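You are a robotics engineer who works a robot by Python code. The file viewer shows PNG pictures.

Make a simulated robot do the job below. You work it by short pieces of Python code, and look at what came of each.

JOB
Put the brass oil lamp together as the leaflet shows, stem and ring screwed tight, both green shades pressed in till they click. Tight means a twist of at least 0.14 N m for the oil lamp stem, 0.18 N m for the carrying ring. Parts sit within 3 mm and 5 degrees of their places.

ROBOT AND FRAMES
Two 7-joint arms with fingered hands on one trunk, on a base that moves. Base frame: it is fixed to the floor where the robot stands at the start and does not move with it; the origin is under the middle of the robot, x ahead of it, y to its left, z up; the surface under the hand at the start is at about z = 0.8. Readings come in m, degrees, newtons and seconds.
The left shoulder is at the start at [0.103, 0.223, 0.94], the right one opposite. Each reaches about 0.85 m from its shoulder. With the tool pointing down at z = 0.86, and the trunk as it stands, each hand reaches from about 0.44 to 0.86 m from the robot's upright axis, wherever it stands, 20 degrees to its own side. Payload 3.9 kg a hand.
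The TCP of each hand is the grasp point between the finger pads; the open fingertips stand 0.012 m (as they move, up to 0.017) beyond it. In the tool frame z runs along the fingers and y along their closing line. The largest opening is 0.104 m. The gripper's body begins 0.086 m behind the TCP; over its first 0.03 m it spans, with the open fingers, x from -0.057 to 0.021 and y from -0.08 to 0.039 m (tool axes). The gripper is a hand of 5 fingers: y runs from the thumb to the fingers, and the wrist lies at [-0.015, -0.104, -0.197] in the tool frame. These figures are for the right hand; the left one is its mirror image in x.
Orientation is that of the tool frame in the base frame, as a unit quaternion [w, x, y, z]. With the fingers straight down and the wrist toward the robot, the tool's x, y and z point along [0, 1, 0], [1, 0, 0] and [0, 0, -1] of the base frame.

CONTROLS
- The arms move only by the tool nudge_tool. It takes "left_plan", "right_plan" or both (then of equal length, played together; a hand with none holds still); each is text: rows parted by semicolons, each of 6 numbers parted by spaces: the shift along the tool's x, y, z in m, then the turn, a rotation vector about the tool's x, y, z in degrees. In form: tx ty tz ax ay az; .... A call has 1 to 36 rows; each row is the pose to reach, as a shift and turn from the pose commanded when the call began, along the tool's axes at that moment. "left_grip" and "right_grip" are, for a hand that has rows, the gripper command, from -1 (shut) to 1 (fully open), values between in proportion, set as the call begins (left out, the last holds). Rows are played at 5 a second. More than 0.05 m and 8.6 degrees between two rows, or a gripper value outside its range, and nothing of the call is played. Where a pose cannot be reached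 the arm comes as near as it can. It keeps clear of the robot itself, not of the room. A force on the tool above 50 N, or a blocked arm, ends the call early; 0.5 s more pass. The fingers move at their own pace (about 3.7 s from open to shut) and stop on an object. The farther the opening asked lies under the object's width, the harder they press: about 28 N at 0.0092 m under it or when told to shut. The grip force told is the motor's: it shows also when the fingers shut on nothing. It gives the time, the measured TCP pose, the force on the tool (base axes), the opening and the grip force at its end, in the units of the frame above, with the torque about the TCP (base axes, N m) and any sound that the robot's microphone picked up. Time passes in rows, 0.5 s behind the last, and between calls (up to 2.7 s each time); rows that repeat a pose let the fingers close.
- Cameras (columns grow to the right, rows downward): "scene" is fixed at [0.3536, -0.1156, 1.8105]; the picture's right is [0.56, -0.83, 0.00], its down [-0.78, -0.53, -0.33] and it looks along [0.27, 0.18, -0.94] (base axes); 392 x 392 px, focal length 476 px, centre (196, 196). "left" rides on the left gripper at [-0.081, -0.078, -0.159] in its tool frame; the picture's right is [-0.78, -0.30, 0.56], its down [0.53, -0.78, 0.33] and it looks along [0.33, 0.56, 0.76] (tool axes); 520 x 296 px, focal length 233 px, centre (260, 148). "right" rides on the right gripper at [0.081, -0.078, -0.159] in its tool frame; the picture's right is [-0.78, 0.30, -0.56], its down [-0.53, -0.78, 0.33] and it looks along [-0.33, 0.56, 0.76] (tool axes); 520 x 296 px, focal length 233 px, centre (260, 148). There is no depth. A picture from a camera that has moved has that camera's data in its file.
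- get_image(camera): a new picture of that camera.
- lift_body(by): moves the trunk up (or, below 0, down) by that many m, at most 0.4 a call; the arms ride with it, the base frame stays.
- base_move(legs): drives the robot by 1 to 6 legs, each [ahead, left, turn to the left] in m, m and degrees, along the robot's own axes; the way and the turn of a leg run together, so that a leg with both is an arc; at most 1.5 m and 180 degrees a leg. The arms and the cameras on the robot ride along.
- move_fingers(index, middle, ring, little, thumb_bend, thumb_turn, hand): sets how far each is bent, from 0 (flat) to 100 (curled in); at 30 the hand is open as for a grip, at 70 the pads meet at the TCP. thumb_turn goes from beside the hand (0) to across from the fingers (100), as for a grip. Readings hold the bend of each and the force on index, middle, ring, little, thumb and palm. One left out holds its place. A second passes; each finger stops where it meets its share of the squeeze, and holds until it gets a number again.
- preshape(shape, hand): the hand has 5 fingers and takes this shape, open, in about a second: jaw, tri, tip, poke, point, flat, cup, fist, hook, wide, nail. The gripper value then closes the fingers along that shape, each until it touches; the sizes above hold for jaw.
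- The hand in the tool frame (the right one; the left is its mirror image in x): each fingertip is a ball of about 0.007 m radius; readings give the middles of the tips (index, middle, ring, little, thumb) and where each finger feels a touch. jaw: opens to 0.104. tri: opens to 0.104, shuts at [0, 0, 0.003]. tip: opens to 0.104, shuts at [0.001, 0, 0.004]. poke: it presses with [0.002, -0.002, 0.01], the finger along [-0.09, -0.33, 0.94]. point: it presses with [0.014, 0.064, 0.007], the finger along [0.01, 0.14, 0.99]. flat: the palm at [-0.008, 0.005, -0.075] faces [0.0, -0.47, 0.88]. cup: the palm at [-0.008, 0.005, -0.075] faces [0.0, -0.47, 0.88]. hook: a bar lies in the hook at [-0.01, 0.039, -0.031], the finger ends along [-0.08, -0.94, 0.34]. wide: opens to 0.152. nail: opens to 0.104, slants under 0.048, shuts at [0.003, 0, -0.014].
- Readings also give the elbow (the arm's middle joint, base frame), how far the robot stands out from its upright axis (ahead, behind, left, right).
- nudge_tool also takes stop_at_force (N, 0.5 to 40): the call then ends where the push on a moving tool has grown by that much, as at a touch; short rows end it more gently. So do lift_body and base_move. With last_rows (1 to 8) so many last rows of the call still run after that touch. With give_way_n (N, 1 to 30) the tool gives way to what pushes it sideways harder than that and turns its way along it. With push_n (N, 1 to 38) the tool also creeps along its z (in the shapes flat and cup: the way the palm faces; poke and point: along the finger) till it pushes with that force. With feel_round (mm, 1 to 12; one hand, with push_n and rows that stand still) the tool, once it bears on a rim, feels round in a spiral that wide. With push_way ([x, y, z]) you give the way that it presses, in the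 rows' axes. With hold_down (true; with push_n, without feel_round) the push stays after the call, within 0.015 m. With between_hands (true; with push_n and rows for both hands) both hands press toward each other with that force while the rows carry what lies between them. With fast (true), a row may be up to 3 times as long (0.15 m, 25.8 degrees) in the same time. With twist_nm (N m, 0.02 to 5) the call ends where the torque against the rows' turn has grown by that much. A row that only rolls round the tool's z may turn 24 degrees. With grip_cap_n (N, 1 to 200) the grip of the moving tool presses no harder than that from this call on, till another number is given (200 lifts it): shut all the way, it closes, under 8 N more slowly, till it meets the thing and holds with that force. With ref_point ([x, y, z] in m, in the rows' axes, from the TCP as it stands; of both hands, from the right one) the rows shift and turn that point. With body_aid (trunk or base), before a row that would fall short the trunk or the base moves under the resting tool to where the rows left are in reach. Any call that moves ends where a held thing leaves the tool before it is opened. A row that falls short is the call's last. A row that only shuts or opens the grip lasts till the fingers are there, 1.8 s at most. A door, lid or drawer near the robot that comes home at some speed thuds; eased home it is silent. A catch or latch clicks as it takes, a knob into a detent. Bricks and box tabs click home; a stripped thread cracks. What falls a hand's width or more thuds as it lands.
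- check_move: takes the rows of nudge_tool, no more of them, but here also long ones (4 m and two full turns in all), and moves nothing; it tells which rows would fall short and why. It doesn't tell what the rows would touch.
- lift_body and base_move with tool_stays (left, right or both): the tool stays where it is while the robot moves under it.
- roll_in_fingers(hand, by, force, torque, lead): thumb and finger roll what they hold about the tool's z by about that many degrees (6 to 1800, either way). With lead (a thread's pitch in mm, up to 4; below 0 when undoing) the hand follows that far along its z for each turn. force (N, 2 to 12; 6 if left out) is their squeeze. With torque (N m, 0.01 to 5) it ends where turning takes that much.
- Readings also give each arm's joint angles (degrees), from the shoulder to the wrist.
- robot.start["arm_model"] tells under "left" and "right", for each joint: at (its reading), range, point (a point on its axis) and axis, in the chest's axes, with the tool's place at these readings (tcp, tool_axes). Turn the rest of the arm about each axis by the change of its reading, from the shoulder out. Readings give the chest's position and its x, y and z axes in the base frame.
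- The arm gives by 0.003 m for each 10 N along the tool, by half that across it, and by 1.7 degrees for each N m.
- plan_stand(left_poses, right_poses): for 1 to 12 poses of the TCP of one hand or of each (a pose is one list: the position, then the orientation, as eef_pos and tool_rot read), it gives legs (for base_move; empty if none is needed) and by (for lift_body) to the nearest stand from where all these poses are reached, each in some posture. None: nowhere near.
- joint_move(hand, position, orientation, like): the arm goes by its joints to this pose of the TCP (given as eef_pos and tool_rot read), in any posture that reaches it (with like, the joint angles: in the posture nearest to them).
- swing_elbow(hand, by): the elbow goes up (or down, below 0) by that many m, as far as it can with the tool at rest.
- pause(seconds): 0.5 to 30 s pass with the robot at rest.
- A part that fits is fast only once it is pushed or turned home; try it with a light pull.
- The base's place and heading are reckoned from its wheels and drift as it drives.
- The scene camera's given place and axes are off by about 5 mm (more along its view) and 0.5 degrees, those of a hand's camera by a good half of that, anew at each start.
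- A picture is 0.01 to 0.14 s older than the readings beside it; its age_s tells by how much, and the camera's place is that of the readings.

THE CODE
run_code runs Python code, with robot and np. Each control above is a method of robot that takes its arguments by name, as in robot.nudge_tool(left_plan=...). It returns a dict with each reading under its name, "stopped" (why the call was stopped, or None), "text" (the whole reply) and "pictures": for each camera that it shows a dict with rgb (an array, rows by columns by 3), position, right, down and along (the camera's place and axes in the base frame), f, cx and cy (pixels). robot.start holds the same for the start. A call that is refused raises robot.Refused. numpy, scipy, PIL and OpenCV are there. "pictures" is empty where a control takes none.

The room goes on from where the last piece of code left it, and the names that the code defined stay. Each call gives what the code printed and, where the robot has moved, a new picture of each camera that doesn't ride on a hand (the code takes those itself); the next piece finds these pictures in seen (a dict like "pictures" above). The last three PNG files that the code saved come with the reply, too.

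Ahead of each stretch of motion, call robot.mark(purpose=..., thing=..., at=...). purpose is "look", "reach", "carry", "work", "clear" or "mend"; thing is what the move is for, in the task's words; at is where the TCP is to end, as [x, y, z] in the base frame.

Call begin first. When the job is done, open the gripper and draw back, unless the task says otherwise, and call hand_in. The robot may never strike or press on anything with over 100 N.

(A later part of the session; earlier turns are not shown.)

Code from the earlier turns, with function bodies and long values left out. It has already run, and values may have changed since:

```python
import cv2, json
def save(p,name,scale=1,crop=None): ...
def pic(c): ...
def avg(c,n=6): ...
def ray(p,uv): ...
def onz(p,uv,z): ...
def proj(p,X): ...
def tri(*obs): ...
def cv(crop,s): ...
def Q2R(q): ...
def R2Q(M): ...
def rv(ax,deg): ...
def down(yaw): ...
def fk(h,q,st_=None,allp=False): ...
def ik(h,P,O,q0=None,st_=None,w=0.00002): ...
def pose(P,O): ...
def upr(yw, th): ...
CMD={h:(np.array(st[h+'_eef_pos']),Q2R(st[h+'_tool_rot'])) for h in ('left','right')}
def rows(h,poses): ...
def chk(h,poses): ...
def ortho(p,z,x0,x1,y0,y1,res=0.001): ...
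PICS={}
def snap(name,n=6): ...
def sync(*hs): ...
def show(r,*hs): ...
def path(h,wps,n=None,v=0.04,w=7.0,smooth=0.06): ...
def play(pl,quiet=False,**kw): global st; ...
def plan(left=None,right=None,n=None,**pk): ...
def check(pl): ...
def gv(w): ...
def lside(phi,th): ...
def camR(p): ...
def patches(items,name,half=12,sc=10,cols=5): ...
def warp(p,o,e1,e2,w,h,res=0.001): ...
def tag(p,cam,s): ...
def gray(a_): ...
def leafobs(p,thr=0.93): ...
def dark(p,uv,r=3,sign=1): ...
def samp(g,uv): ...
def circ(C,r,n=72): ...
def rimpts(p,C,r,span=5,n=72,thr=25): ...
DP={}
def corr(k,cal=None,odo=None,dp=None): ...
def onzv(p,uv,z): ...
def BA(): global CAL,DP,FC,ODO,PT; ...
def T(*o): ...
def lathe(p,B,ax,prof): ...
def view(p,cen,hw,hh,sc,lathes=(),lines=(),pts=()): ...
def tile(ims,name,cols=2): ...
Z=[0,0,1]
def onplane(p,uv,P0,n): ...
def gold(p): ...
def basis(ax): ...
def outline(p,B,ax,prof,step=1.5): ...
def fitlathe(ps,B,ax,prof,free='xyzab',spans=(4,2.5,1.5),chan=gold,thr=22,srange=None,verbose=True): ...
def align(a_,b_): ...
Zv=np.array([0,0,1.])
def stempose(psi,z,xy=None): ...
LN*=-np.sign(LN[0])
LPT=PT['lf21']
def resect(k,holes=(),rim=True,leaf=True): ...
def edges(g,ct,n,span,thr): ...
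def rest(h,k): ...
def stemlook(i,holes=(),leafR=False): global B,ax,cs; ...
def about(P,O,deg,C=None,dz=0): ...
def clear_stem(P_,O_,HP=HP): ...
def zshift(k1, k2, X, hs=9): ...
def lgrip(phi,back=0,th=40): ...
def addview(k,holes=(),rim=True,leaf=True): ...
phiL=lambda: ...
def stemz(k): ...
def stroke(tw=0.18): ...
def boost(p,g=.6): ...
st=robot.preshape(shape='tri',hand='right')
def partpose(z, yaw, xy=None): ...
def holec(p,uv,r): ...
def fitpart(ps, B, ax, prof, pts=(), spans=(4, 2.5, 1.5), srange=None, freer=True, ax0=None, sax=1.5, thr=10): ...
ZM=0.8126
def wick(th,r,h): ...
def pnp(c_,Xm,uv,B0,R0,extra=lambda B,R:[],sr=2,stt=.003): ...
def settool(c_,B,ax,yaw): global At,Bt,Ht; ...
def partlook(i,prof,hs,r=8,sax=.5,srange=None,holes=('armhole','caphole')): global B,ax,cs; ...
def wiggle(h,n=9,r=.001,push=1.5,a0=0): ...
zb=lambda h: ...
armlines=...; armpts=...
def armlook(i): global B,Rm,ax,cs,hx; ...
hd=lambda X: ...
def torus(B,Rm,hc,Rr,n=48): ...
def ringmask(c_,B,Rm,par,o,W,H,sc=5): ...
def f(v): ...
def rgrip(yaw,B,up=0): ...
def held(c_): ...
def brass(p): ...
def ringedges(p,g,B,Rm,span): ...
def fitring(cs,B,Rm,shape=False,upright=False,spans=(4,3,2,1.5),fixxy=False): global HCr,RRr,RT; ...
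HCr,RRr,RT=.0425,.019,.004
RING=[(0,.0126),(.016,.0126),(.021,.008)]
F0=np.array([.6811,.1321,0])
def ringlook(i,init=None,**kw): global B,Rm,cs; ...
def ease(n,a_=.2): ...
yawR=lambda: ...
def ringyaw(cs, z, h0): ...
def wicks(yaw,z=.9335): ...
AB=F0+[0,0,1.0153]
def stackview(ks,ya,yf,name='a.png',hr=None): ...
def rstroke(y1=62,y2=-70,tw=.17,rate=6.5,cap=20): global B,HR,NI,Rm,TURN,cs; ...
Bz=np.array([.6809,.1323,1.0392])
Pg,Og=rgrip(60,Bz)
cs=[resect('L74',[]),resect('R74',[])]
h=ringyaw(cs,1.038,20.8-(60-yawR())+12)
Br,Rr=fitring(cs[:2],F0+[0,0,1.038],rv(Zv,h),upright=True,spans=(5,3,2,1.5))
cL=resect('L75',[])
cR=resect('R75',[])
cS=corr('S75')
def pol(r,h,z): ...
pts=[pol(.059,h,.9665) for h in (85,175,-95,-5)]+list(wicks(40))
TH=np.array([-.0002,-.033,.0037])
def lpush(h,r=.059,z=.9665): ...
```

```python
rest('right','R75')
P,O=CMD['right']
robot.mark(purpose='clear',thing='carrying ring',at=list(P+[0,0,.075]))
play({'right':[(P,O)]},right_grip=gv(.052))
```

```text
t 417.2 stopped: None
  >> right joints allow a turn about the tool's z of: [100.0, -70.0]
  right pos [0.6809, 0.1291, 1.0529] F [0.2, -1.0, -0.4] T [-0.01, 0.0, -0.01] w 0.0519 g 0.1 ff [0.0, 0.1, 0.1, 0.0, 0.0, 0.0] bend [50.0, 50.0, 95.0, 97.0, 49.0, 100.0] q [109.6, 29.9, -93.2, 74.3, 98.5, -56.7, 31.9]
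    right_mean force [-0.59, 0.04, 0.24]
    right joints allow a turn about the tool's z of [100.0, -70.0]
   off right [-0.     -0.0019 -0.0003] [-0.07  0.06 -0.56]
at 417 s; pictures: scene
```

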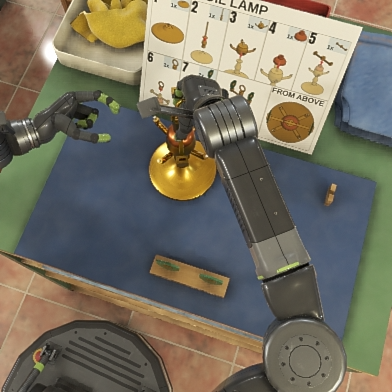

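```python
snap('L76');snap('R76');snap('S76')
cL=resect('L76',[]);cR=resect('R76',[]);cS=corr('S76')
Bq,Rq=fitring([cL,cR],F0+[0,0,1.038],rv(Zv,-2.4),upright=True)
Bq,Rq=fitring([cL,cR],Bq,Rq,upright=False)
SH=[np.array([.478,.027,.892]),np.array([.502,-.060,.892])]
tile([view(c,F0+[0,0,1.06],60,50,6,lines=armlines(AB,rv(Zv,38))[1::2]+[torus(Bq,Rq,HCr,RRr)]) for c in (cL,cR)]+[view(corr(k),[.489,-.015,.85],50,35,7,pts=SH) for k in ('S76','S1')],'a.png')
for k in PICS:
    c=corr(k);u=proj(c,SH[0]-[0,0,.03]);d=(SH[0]-c['position'])@c['along']
    if k[0]!='S' and d>0 and 0<u[0]<520 and 0<u[1]<296: print(k,u.round(),round(d,3),c['position'].round(3))
```

```text
L76 15 29  resect L76 [-0.31  1.14  0.68 -0.02  0.01  0.07] mad 0.25
R76 12 45  resect R76 [0.42 0.71 0.92 0.04 0.02 0.14] mad 0.34
ring [0.6805 0.133  1.0385] [0. 0. 1.] heading -0.7 [133, 50] mad 0.59 shape [0.0425 0.019  0.004 ] [-0.15 -0.08]
ring [0.6802 0.133  1.0386] [ 0.0151 -0.0012  0.9999] heading -0.5 [129, 48] mad 0.48 shape [0.0425 0.019  0.004 ] [-0.11 -0.2 ]
R0 [ 93. 124.] 0.312 [ 0.337 -0.064  1.24 ]
R1 [168. 221.] 0.324 [0.401 0.083 1.239]
R10 [310. 257.] 0.395 [0.736 0.234 1.196]
R11 [72. 24.] 0.183 [ 0.439 -0.16   1.075]
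R27 [71. 24.] 0.183 [ 0.44  -0.16   1.075]
R48 [ 91. 192.] 0.165 [ 0.506 -0.07   1.077]
R49 [ 49. 148.] 0.104 [ 0.506 -0.071  1.002]
R50 [ 48. 146.] 0.104 [ 0.506 -0.072  1.002]
R54 [343. 245.] 0.386 [0.7   0.212 1.23 ]
R56 [353. 263.] 0.364 [0.683 0.212 1.231]
R58 [353. 262.] 0.364 [0.683 0.211 1.23 ]
R60 [354. 264.] 0.362 [0.681 0.212 1.23 ]
R62 [352. 263.] 0.364 [0.683 0.214 1.23 ]
R64 [353. 262.] 0.365 [0.685 0.212 1.229]
R66 [354. 265.] 0.362 [0.682 0.215 1.228]
R68 [354. 263.] 0.362 [0.684 0.212 1.228]
R70 [355. 268.] 0.357 [0.68  0.212 1.228]
R72 [353. 267.] 0.357 [0.679 0.211 1.227]
at 417 s; pictures: a.png
```

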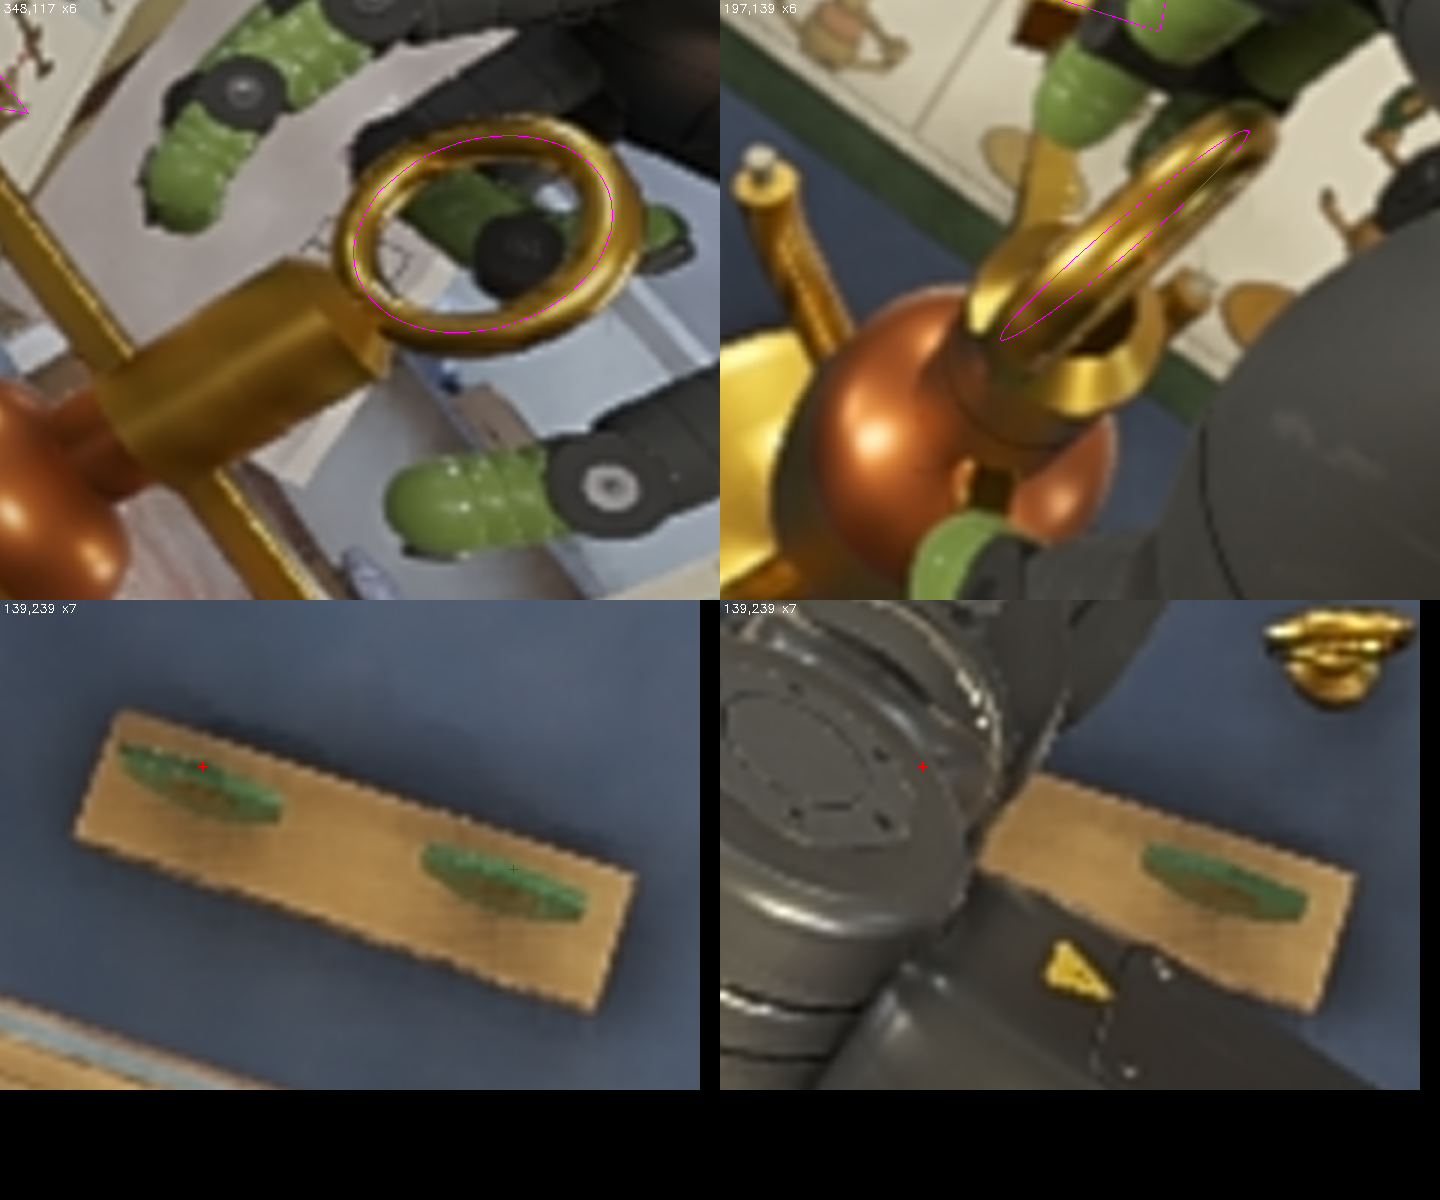

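```python
tile([view(corr(k),SH[0]-[0,0,.03],70,60,4,pts=SH) for k in ('R48','R49','R27','R1','R70','R0')],'a.png',3)
# rectified leaflet
e1=np.array([.873-.759,-.088-.316,0]);e1/=np.linalg.norm(e1);e2=np.cross(LN,e1);e2*=np.sign(e2[2])
o0=np.array([.759,.316,ZM]);o0=o0-LN*((o0-LPT)@LN)
def rect(k,u0,u1,v0,v1,s=4000):
    c=corr(k);U,V=np.meshgrid(np.arange(u0,u1,1/s),np.arange(v1,v0,-1/s));X=o0+U[...,None]*e1+V[...,None]*e2
    uv=proj(c,X.reshape(-1,3)).reshape(*U.shape,2).astype(np.float32);return cv2.remap(c['rgb'],uv[...,0],uv[...,1],cv2.INTER_CUBIC)
tile([rect(k,.09,.42,0,.14) for k in ('L76','S1','L40')],'b.png',1)
```

```text
at 417 s; pictures: a.png, b.png
```

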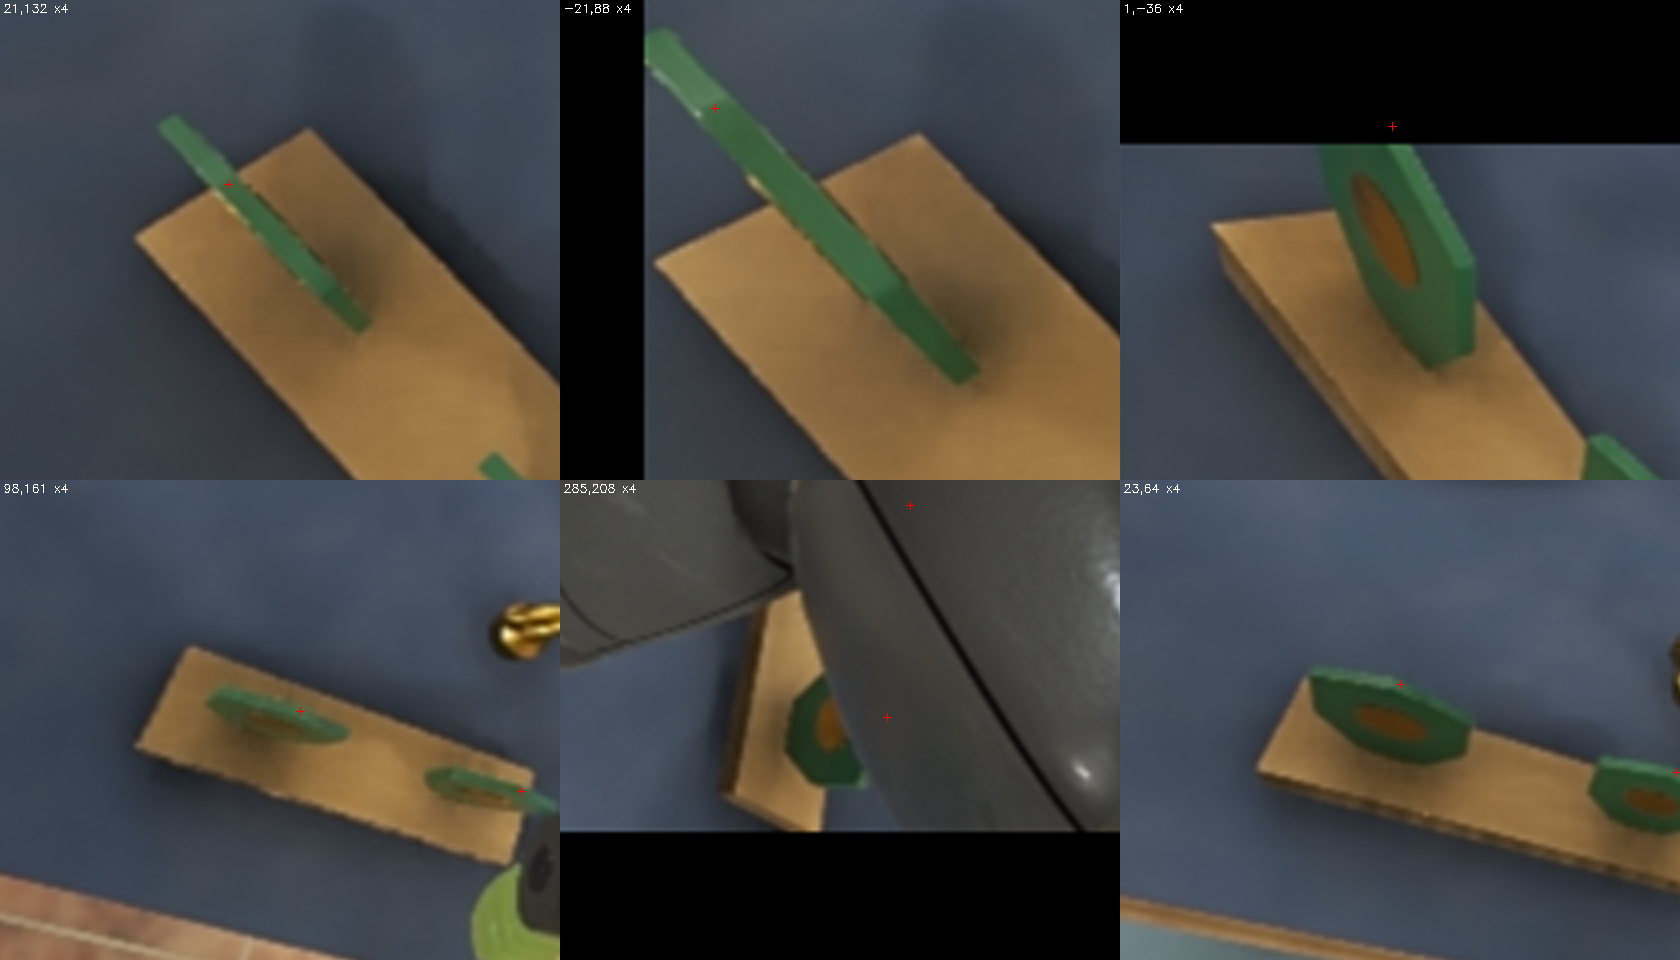

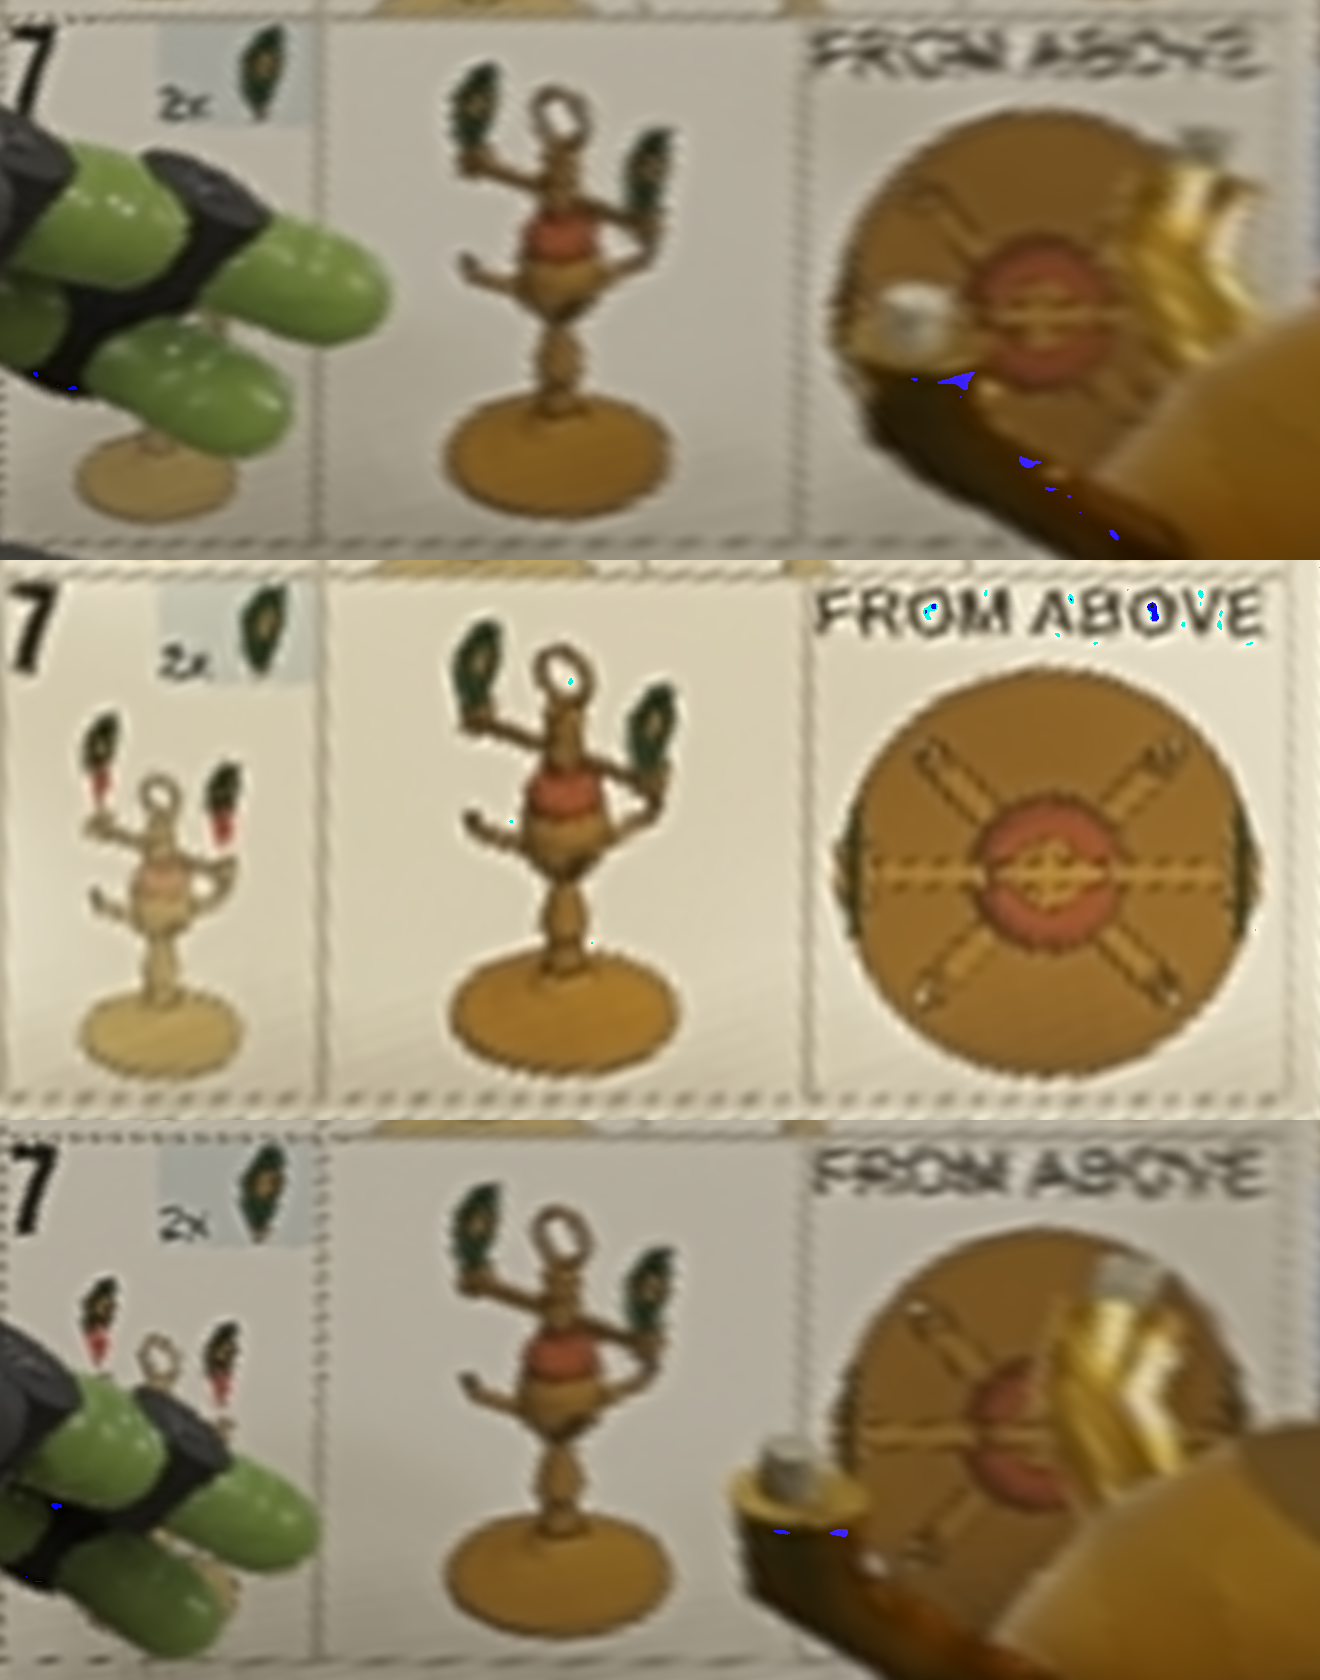

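```python
rest('right','R76');rest('left','L76')
P,O=CMD['right']
G1=np.array([.478,.027,.94])
pl=plan(right=[(P+[0,0,.085],O),(np.array([.60,.09,1.135]),down(24)@rv([0,1,0],10)),(np.array([.50,.038,1.03]),down(15.5)),(G1,down(15.5))],left=[lpush(110)],smooth=0.04)
for p,o in pl['right']: print(p.round(3))
if check(pl):
    robot.mark(purpose='reach',thing='green shade (right hand) and font spout (left hand)',at=list(G1))
    play(pl)
    snap('L77');snap('R77');snap('S77');save(PICS['L77'],'a.png',2);save(PICS['R77'],'b.png',2)
```

```text
[0.681 0.131 1.059]
[0.681 0.131 1.078]
[0.681 0.131 1.109]
[0.669 0.125 1.135]
[0.637 0.109 1.136]
[0.604 0.092 1.132]
[0.577 0.078 1.111]
[0.552 0.065 1.084]
[0.527 0.052 1.058]
[0.504 0.04  1.03 ]
[0.491 0.034 0.995]
[0.484 0.03  0.964]
[0.479 0.028 0.946]
[0.478 0.027 0.94 ]
14 rows: every row is in reach
t 421.2 stopped: None
  >> left joints allow a turn about the tool's z of: [90.0, -30.0]
  >> right joints allow a turn about the tool's z of: [90.0, -240.0]
  left pos [0.6903, 0.2027, 0.9669] F [0.3, 0.1, 0.0] T [0.03, -0.01, -0.02] w 0.0498 g 0.0 ff [0.0, 0.0, 0.0, 0.0, 0.0, 0.0] bend [50.0, 51.0, 95.0, 96.0, 50.0, 100.0] q [75.0, 35.0, -82.6, 85.6, 11.8, -9.1, 145.9]
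    left joints allow a turn about the tool's z of [90.0, -30.0]
  right pos [0.4776, 0.0255, 0.9383] F [-0.4, -0.2, -0.1] T [-0.02, -0.01, 0.01] w 0.0519 g 0.1 ff [0.1, 0.0, 0.0, 0.0, 0.0, 0.0] bend [50.0, 50.0, 95.0, 96.0, 49.0, 100.0] q [117.1, 47.3, -110.5, 136.1, 59.7, -73.3, 89.9]
    right joints allow a turn about the tool's z of [90.0, -240.0]
   off left [-0.0003  0.0002 -0.0002] [ 0.25 -0.01 -0.07]
   off right [-0.0004 -0.0015 -0.0017] [0.05 0.25 0.19]
at 421 s; pictures: scene, a.png, b.png
```

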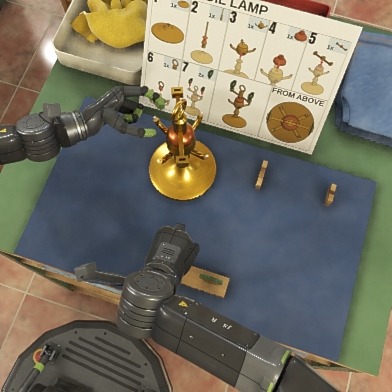

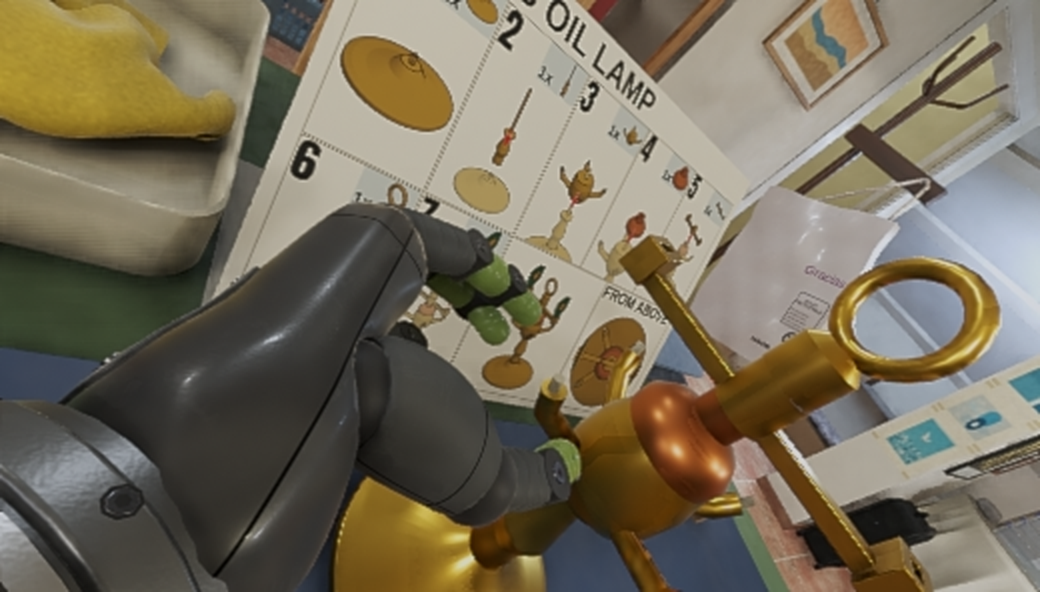

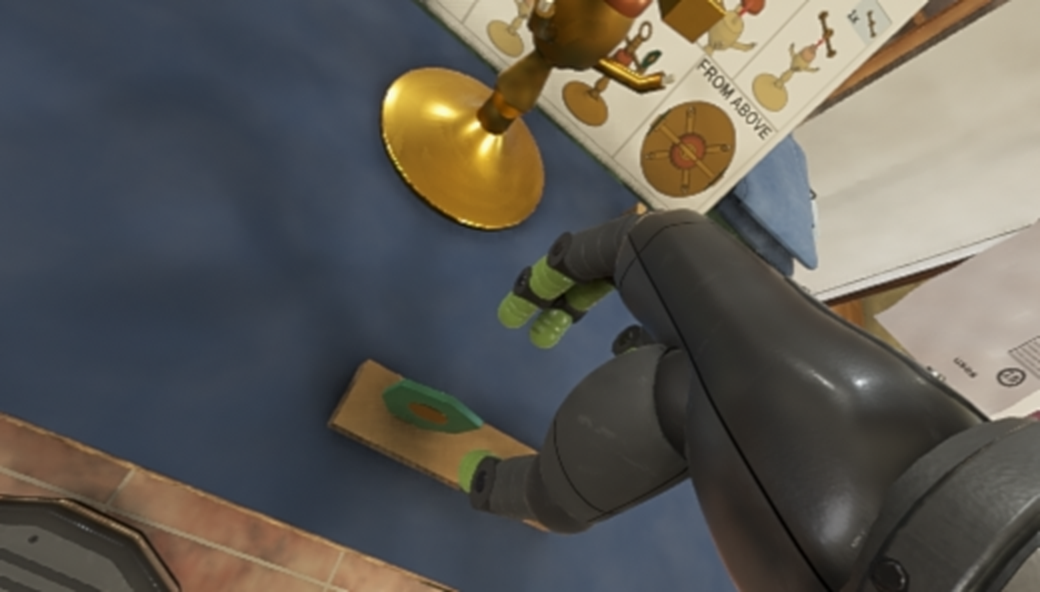

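```python
cL=resect('L77',[]);cR=resect('R77',[]);cS=corr('S77')
Bq,Rq=fitring([cL,cS,corr('R76'),corr('L76')],F0+[0,0,1.038],rv(Zv,-1),upright=False)
Bs,Rs=fitring([cS,cL],Bq,Rq,upright=False)
thumb=cL['tP']+cL['tO']@TH;print(thumb,thumb-F0)
tile([view(cL,F0+[0,0,1.01],130,100,3,lines=armlines(AB,rv(Zv,38))[1::2]+[torus(Bq,Rq,HCr,RRr)],pts=list(wicks(40))+[thumb],),view(cS,F0+[0,0,1.01],45,40,9,lines=armlines(AB,rv(Zv,38))[1::2]+[torus(Bq,Rq,HCr,RRr)],pts=list(wicks(40))+[thumb])],'a.png')
```

```text
L77 15 12  resect L77 [-0.13  0.61  0.81  0.02 -0.05 -0.05] mad 0.19
R77 5 70  resect R77 [ 0.29  0.12 -0.64 -0.17  0.11  0.09] mad 0.37
ring [0.6805 0.133  1.0383] [-0.0002  0.0014  1.    ] heading 0.0 [135, 60, 44, 133] mad 0.42 shape [0.0425 0.019  0.004 ] [-0.46 -0.08]
ring [0.6804 0.1332 1.0382] [-0.0032  0.0036  1.    ] heading 0.8 [62, 137] mad 0.18 shape [0.0425 0.019  0.004 ] [-0.58 -0.06]
[0.6611 0.1865 0.9668] [-0.02    0.0544  0.9668]
at 421 s; pictures: a.png
```

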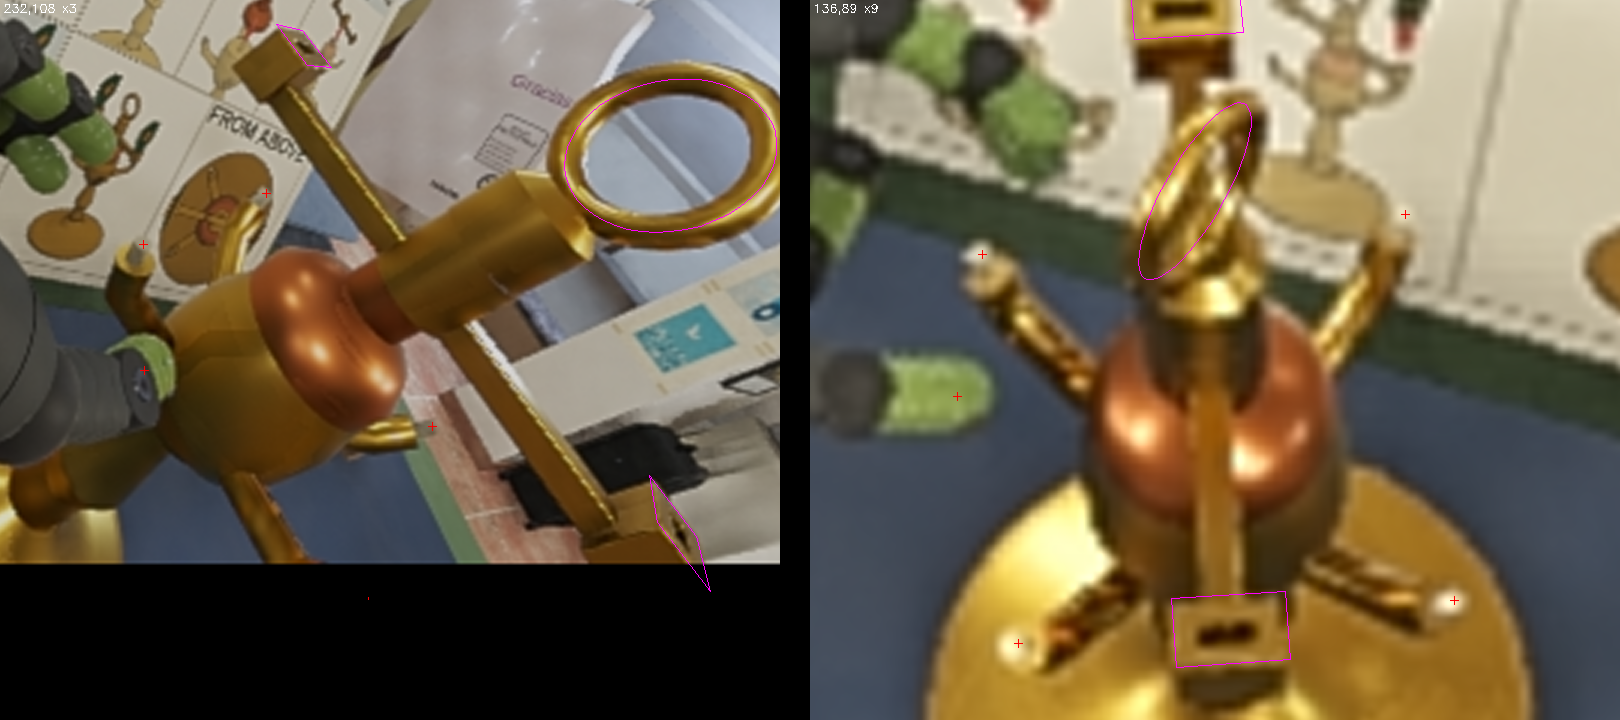

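```python
rest('left','L77')
pl={'left':[lpush(110+(64-110)*e,r=.0595) for e in ease(14)]}
robot.mark(purpose='work',thing='font and cross arm, turned in line with the ring',at=list(pl['left'][-1][0]))
play(pl,stop_at_force=3)
snap('L78');snap('R78');snap('S78')
cL=resect('L78',[]);cS=corr('S78')
thumb=cL['tP']+cL['tO']@TH;print(thumb,hd(thumb))
tile([view(cL,F0+[0,0,1.01],130,100,3,lines=armlines(AB,rv(Zv,4))[1::2]+[torus(Bq,Rq,HCr,RRr)],pts=list(wicks(6))+[thumb],),view(cS,F0+[0,0,1.01],55,50,7,lines=armlines(AB,rv(Zv,4))[1::2]+[torus(Bq,Rq,HCr,RRr)],pts=list(wicks(6))+[thumb])],'a.png')
```

```text
t 423.3 stopped: stopped in row 8 (left hand): the force on the tool changed by as much as was asked; the commanded pose now lies on the row's line, as far along as the tool got
  >> left joints allow a turn about the tool's z of: [70.0, -30.0]
  >> stopped in row 8 (left hand): the force on the tool changed by as much as was asked; the commanded pose now lies on the row's line, as far along as the tool got
  left pos [0.709, 0.2044, 0.964] F [-4.0, -0.4, -0.2] T [-0.01, -0.01, -0.06] w 0.051 g 0.0 ff [0.0, 0.0, 0.0, 0.0, 2.9, 0.0] bend [50.0, 51.0, 95.0, 96.0, 50.0, 100.0] q [82.1, 32.2, -92.3, 75.2, 16.6, 4.3, 147.2]
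    left_touch [None, None, None, None, [-0.0005, -0.0298, 0.0059]]
    left joints allow a turn about the tool's z of [70.0, -30.0]
   off left [-0.0304  0.0109 -0.0031] [-0.05  0.38  7.01]
L78 13 9  resect L78 [ 1.55  1.11  2.3   0.03 -0.06 -0.  ] mad 0.17
[0.6769 0.1932 0.9659] 93.8876628673977
at 423 s; pictures: scene, a.png
```

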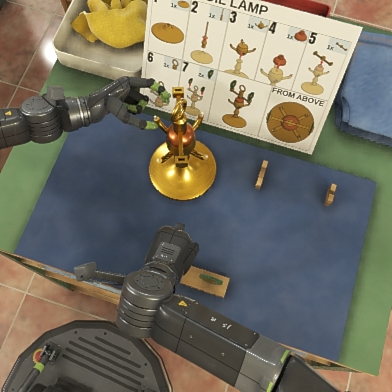

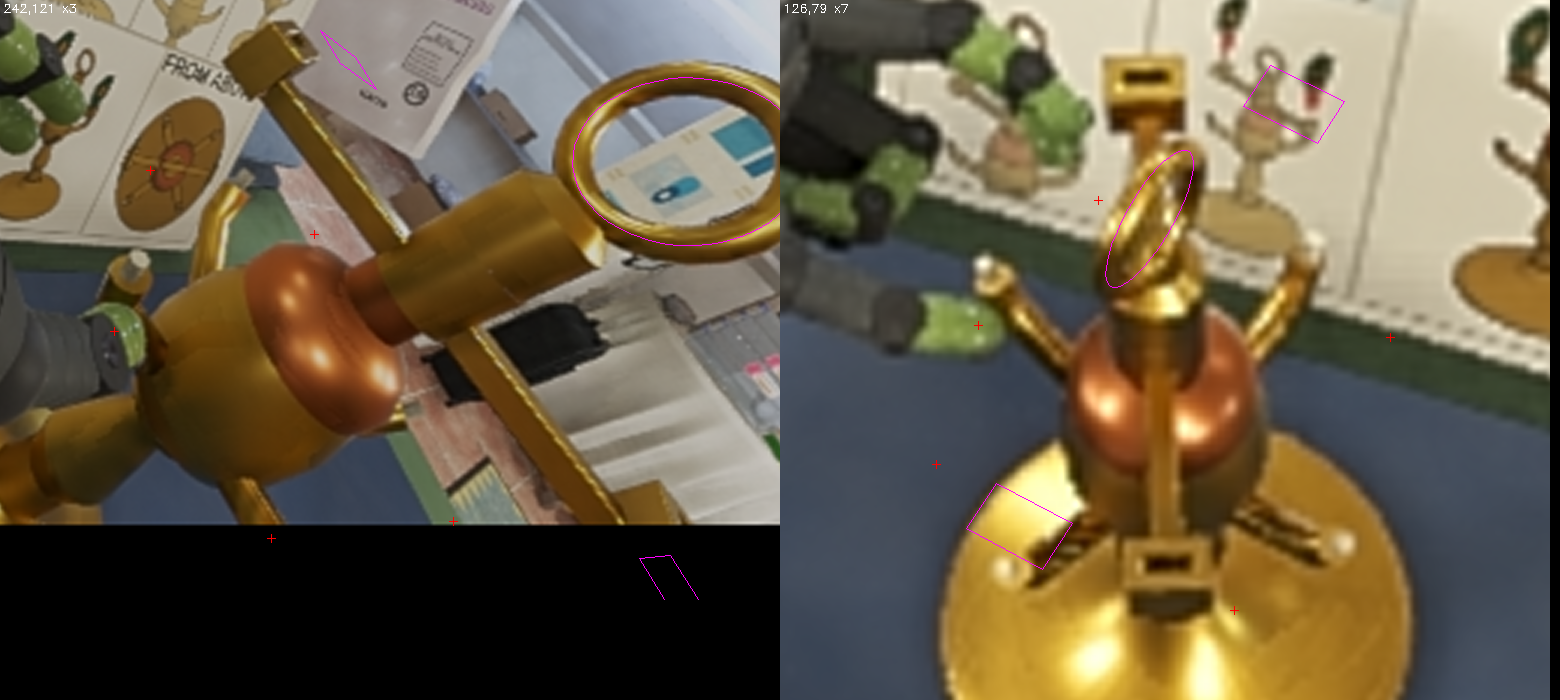

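```python
ims=[]
for k in ('S77','S78'):
    ims.append(view(corr(k),F0+[0,0,1.0],45,55,8,lines=armlines(AB,rv(Zv,38))[1::2]+[torus(Bq,Rq,HCr,RRr)],pts=list(wicks(40))))
tile(ims,'a.png')
DP['R78']=DP['R77']
ims=[view(corr(k),F0+[0,0,1.0],120,100,3.3,lines=armlines(AB,rv(Zv,38))[1::2]+[torus(Bq,Rq,HCr,RRr)],pts=list(wicks(40))) for k in ('L77','L78')]+[view(corr(k),[300,40],66,40,6,lines=armlines(AB,rv(Zv,38)),pts=list(wicks(40))) for k in ('R77','R78')]
tile(ims,'b.png')
def shift(k1,k2,X,hw=5):
    c=corr(k1);u=proj(c,np.array(X)).astype(np.float32).reshape(-1,1,2)
    g=[cv2.cvtColor(np.clip(PICS[k]['rgb'],0,255).astype(np.uint8),cv2.COLOR_RGB2GRAY) for k in (k1,k2)]
    v,s_,e=cv2.calcOpticalFlowPyrLK(g[0],g[1],u,None,winSize=(2*hw+1,2*hw+1),maxLevel=0)
    for x,a,b in zip(X,u[:,0],v[:,0]):
        y=onz(c,b,x[2]);print(k2,'hd %.1f'%hd(x),'px',(b-a).round(2),'d mm',((y-x)*1e3).round(1),'dh %.2f'%((hd(y)-hd(x)+180)%360-180))
X=list(wicks(40))+list(armpts(AB,rv(Zv,38))[1:])+[F0+[0,0,1.1]]
shift('S77','S78',X)
shift('R77','R78',[wicks(40)[2]-[0,0,.008],pol(.07,218,1.018),pol(.075,200,ZM+.004)],7)
```

```text
S78 hd 85.0 px [ 0.44 -0.51] d mm [ 1.4 -0.1  0. ] dh -1.22
S78 hd 175.0 px [-0.78 -0.43] d mm [-0.1  1.7  0. ] dh -1.50
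S78 hd -95.0 px [-0.43  0.66] d mm [-1.6 -0.1  0. ] dh -1.39
S78 hd -5.0 px [0.56 0.43] d mm [-0.2 -1.4  0. ] dh -1.27
S78 hd -142.0 px [-0.74 -0.02] d mm [-0.7  1.1  0. ] dh -1.06
S78 hd 38.0 px [ 0.91 -0.02] d mm [ 1.  -1.4  0. ] dh -1.38
S78 hd 0.0 px [ 0.12 -0.09] d mm [ 0.3 -0.1  0. ] dh -13.98
R78 hd -95.0 px [0.19 0.87] d mm [-1.  -0.9  0. ] dh -0.81
R78 hd -142.0 px [-0.98 -0.42] d mm [-1.3  0.8  0. ] dh -1.19
R78 hd -160.0 px [0.87 0.83] d mm [ 0.2 -1.7  0. ] dh 1.29
at 423 s; pictures: a.png, b.png
```

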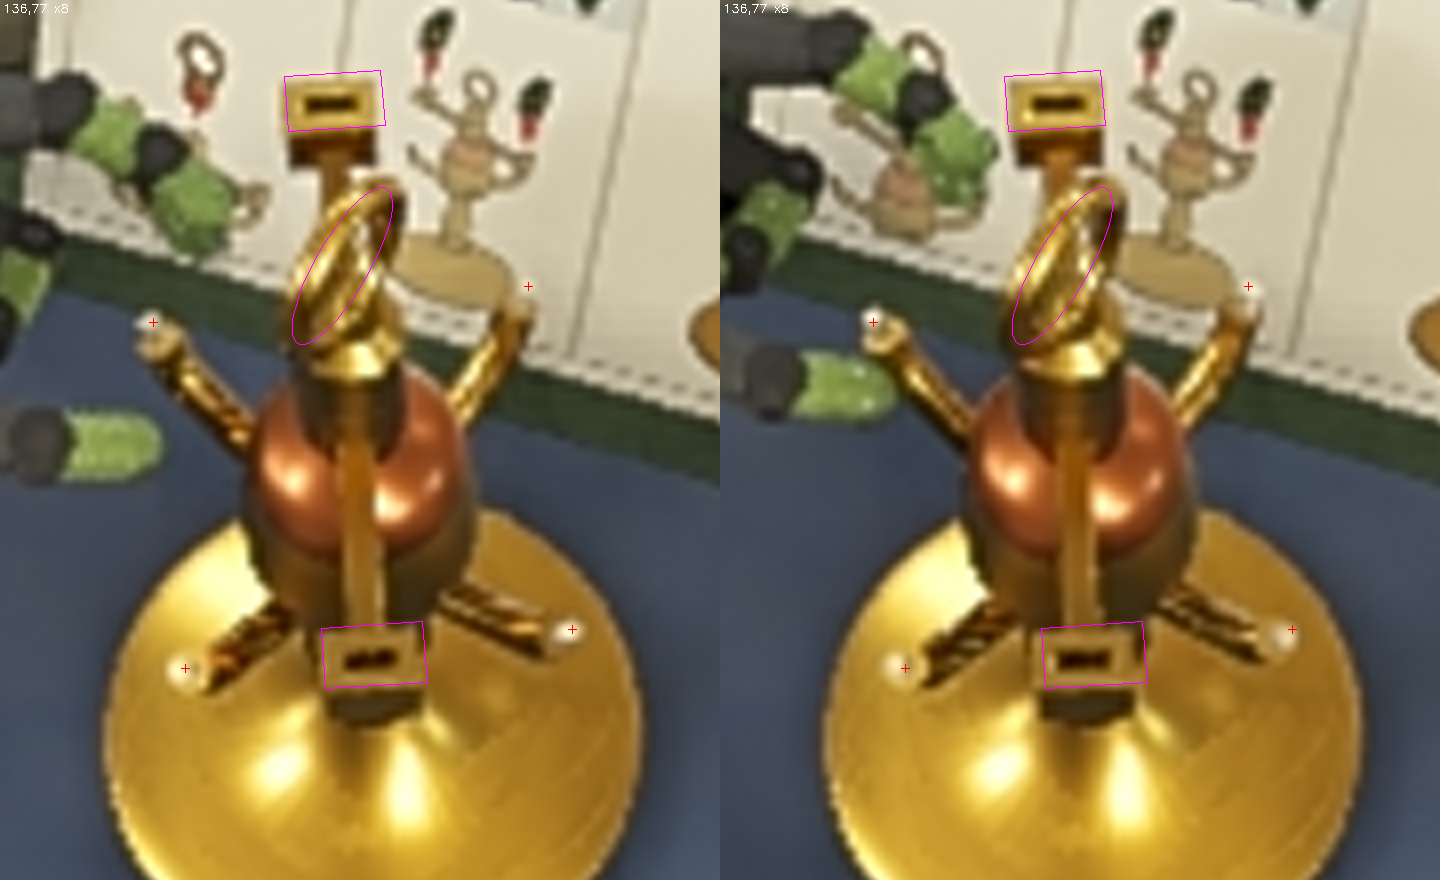

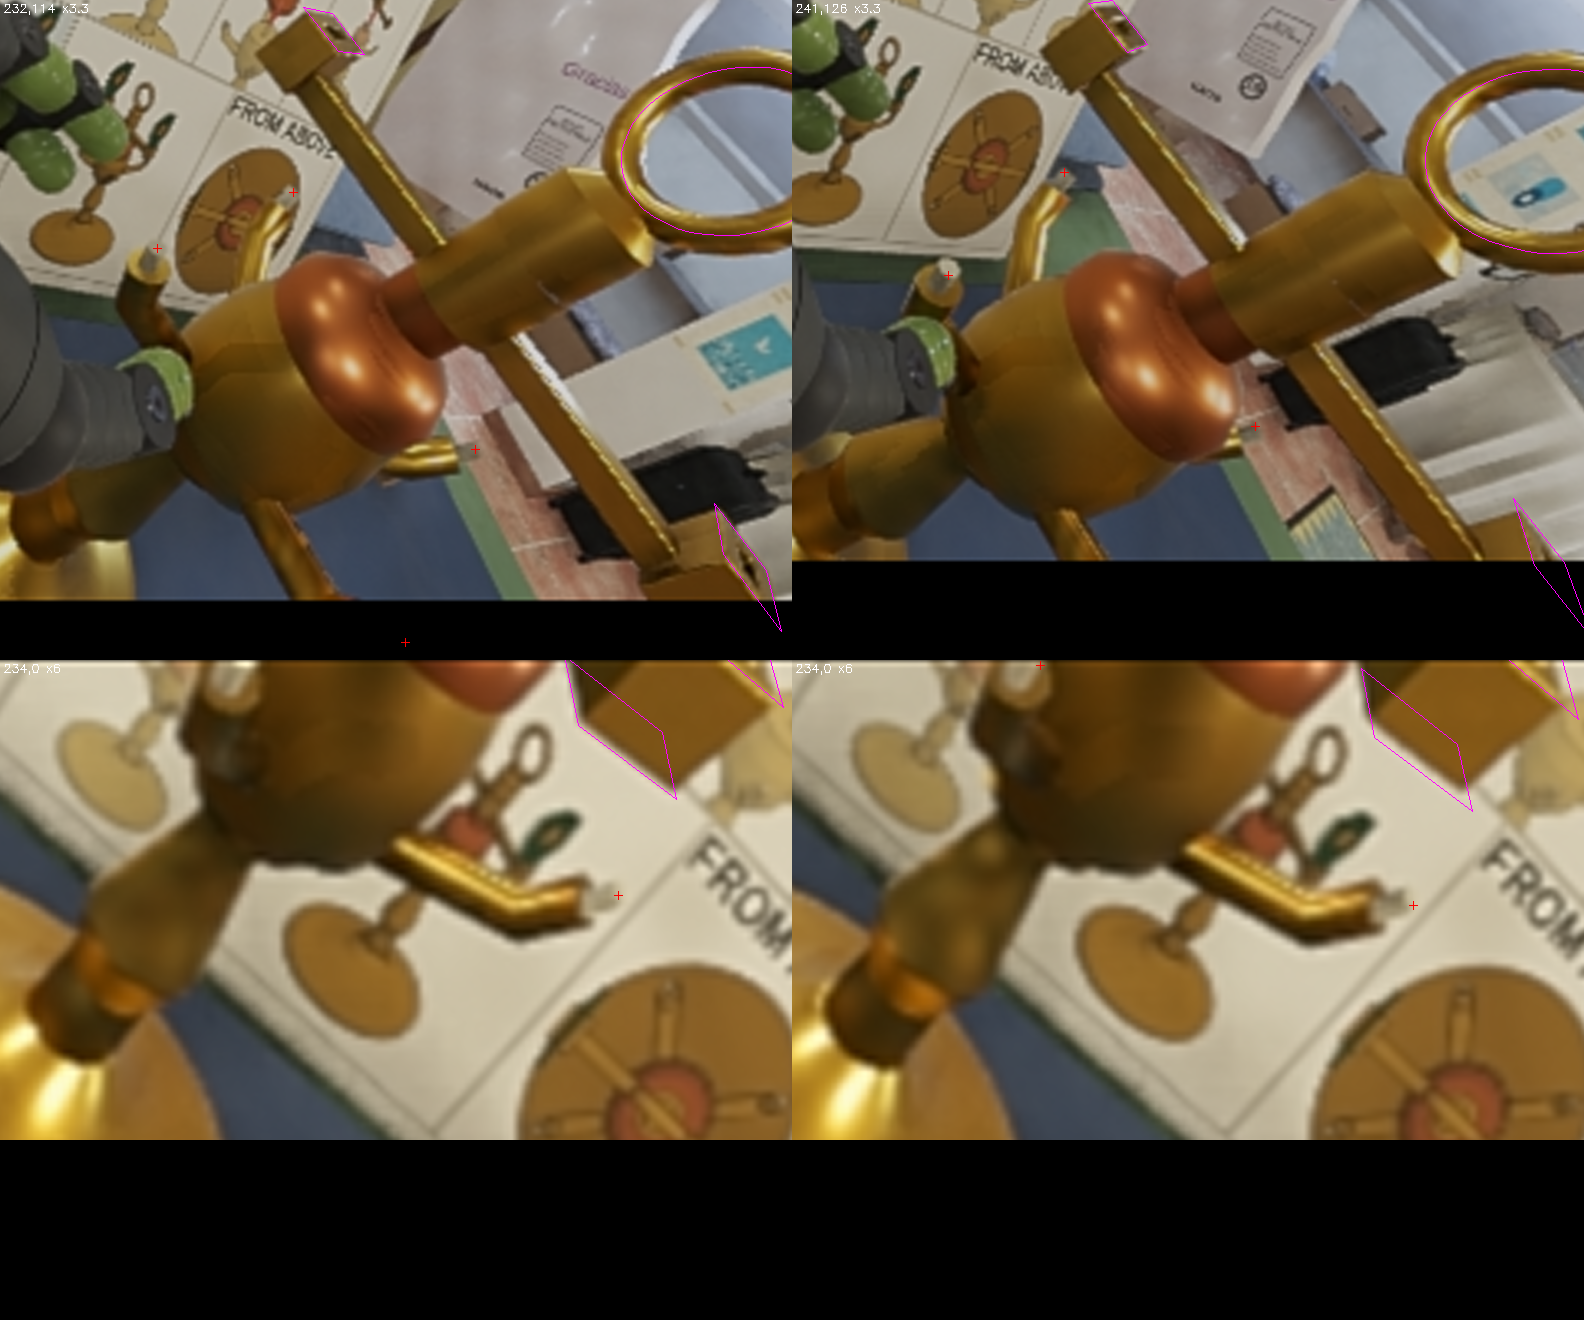

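```python
import types
fs=[n for n,v in globals().items() if isinstance(v,types.FunctionType)];print(fs)
for k in ('R65','R66','R67','R68','R69','R70','R71','R72','R73','R74','R75','R76'):
    c=corr(k);y=np.degrees(np.arctan2(c['tO'][1,1],c['tO'][0,1]));print(k,round(y,1),c['tP'],((c['tP']-rgrip(y,F0+[0,0,1.038])[0])*1e3).round(1),k in DP)
```

```text
['save', 'pic', 'avg', 'ray', 'onz', 'proj', 'tri', 'cv', 'a', 'b', 's3', 'l5', 'Q2R', 'R2Q', 'rv', 'down', 'fk', 'least_squares', 'ik', 'pose', 'upr', 'rows', 'chk', 'ortho', 'tag', 'snap', 'sync', 'gaussian_filter1d', 'show', 'path', 'play', 'plan', 'check', 'gv', 'lside', 'camR', 'patches', 'h25', 'h2', 'warp', 'gray', 'leafobs', 'dark', 'ra', 'rb', 'sa', 'lb', 'map_coordinates', 'l9', 'r8', 'samp', 'circ', 'rimpts', 'corr', 'onzv', 'BA', 'T', 'lathe', 'view', 'tile', 'onplane', 'rest', 'gold', 'basis', 'outline', 'edges', 'fitlathe', 'align', 'stempose', 'addview', 'resect', 'col', 'stemlook', 'about', 'clear_stem', 'zshift', 'lgrip', 'phiL', 'stemz', 'stroke', 'boost', 'partpose', 'holec', 'fitpart', 'cw', 'wick', 'pnp', 'settool', 'partlook', 'wiggle', 'zb', 'wicks', 'armpts', 'box', 'armlines', 'armlook', 'hd', 'torus', 'ringmask', 'f', 'rgrip', 'fitring', 'held', 'ringlook', 'brass', '_col', 'ringedges', 'ease', 'yawR', 'ringyaw', 'rstroke', 'stackview', 'pol', 'lpush', 'rect', 'shift']
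R65 62.0 [0.6815 0.1313 1.0531] [-0.6 -0.2  0.4] True
R66 -71.7 [0.6803 0.1328 1.0545] [0.3 1.  1.8] True
R67 62.1 [0.6801 0.1301 1.0546] [-2.  -1.4  1.8] True
R68 -72.3 [0.6809 0.1314 1.0536] [ 0.9 -0.4  0.9] True
R69 31.2 [0.6815 0.1323 1.0522] [-0.2  1.2 -0.6] True
R70 -69.9 [0.6803 0.1321 1.0533] [0.3 0.4 0.6] True
R71 62.1 [0.681  0.1305 1.0539] [-1.1 -1.   1.2] True
R72 -69.9 [0.6781 0.1313 1.0524] [-1.9 -0.4 -0.4] True
R73 60.0 [0.6829 0.1311 1.0546] [ 0.8 -0.5  1.9] True
R74 30.1 [0.6809 0.131  1.0532] [-0.8 -0.1  0.4] True
R75 30.1 [0.6809 0.131  1.0532] [-0.8 -0.1  0.4] True
R76 29.8 [0.6811 0.1311 1.0527] [-0.6 -0.   0. ] True
at 423 s; pictures: none, as the robot has not moved
```

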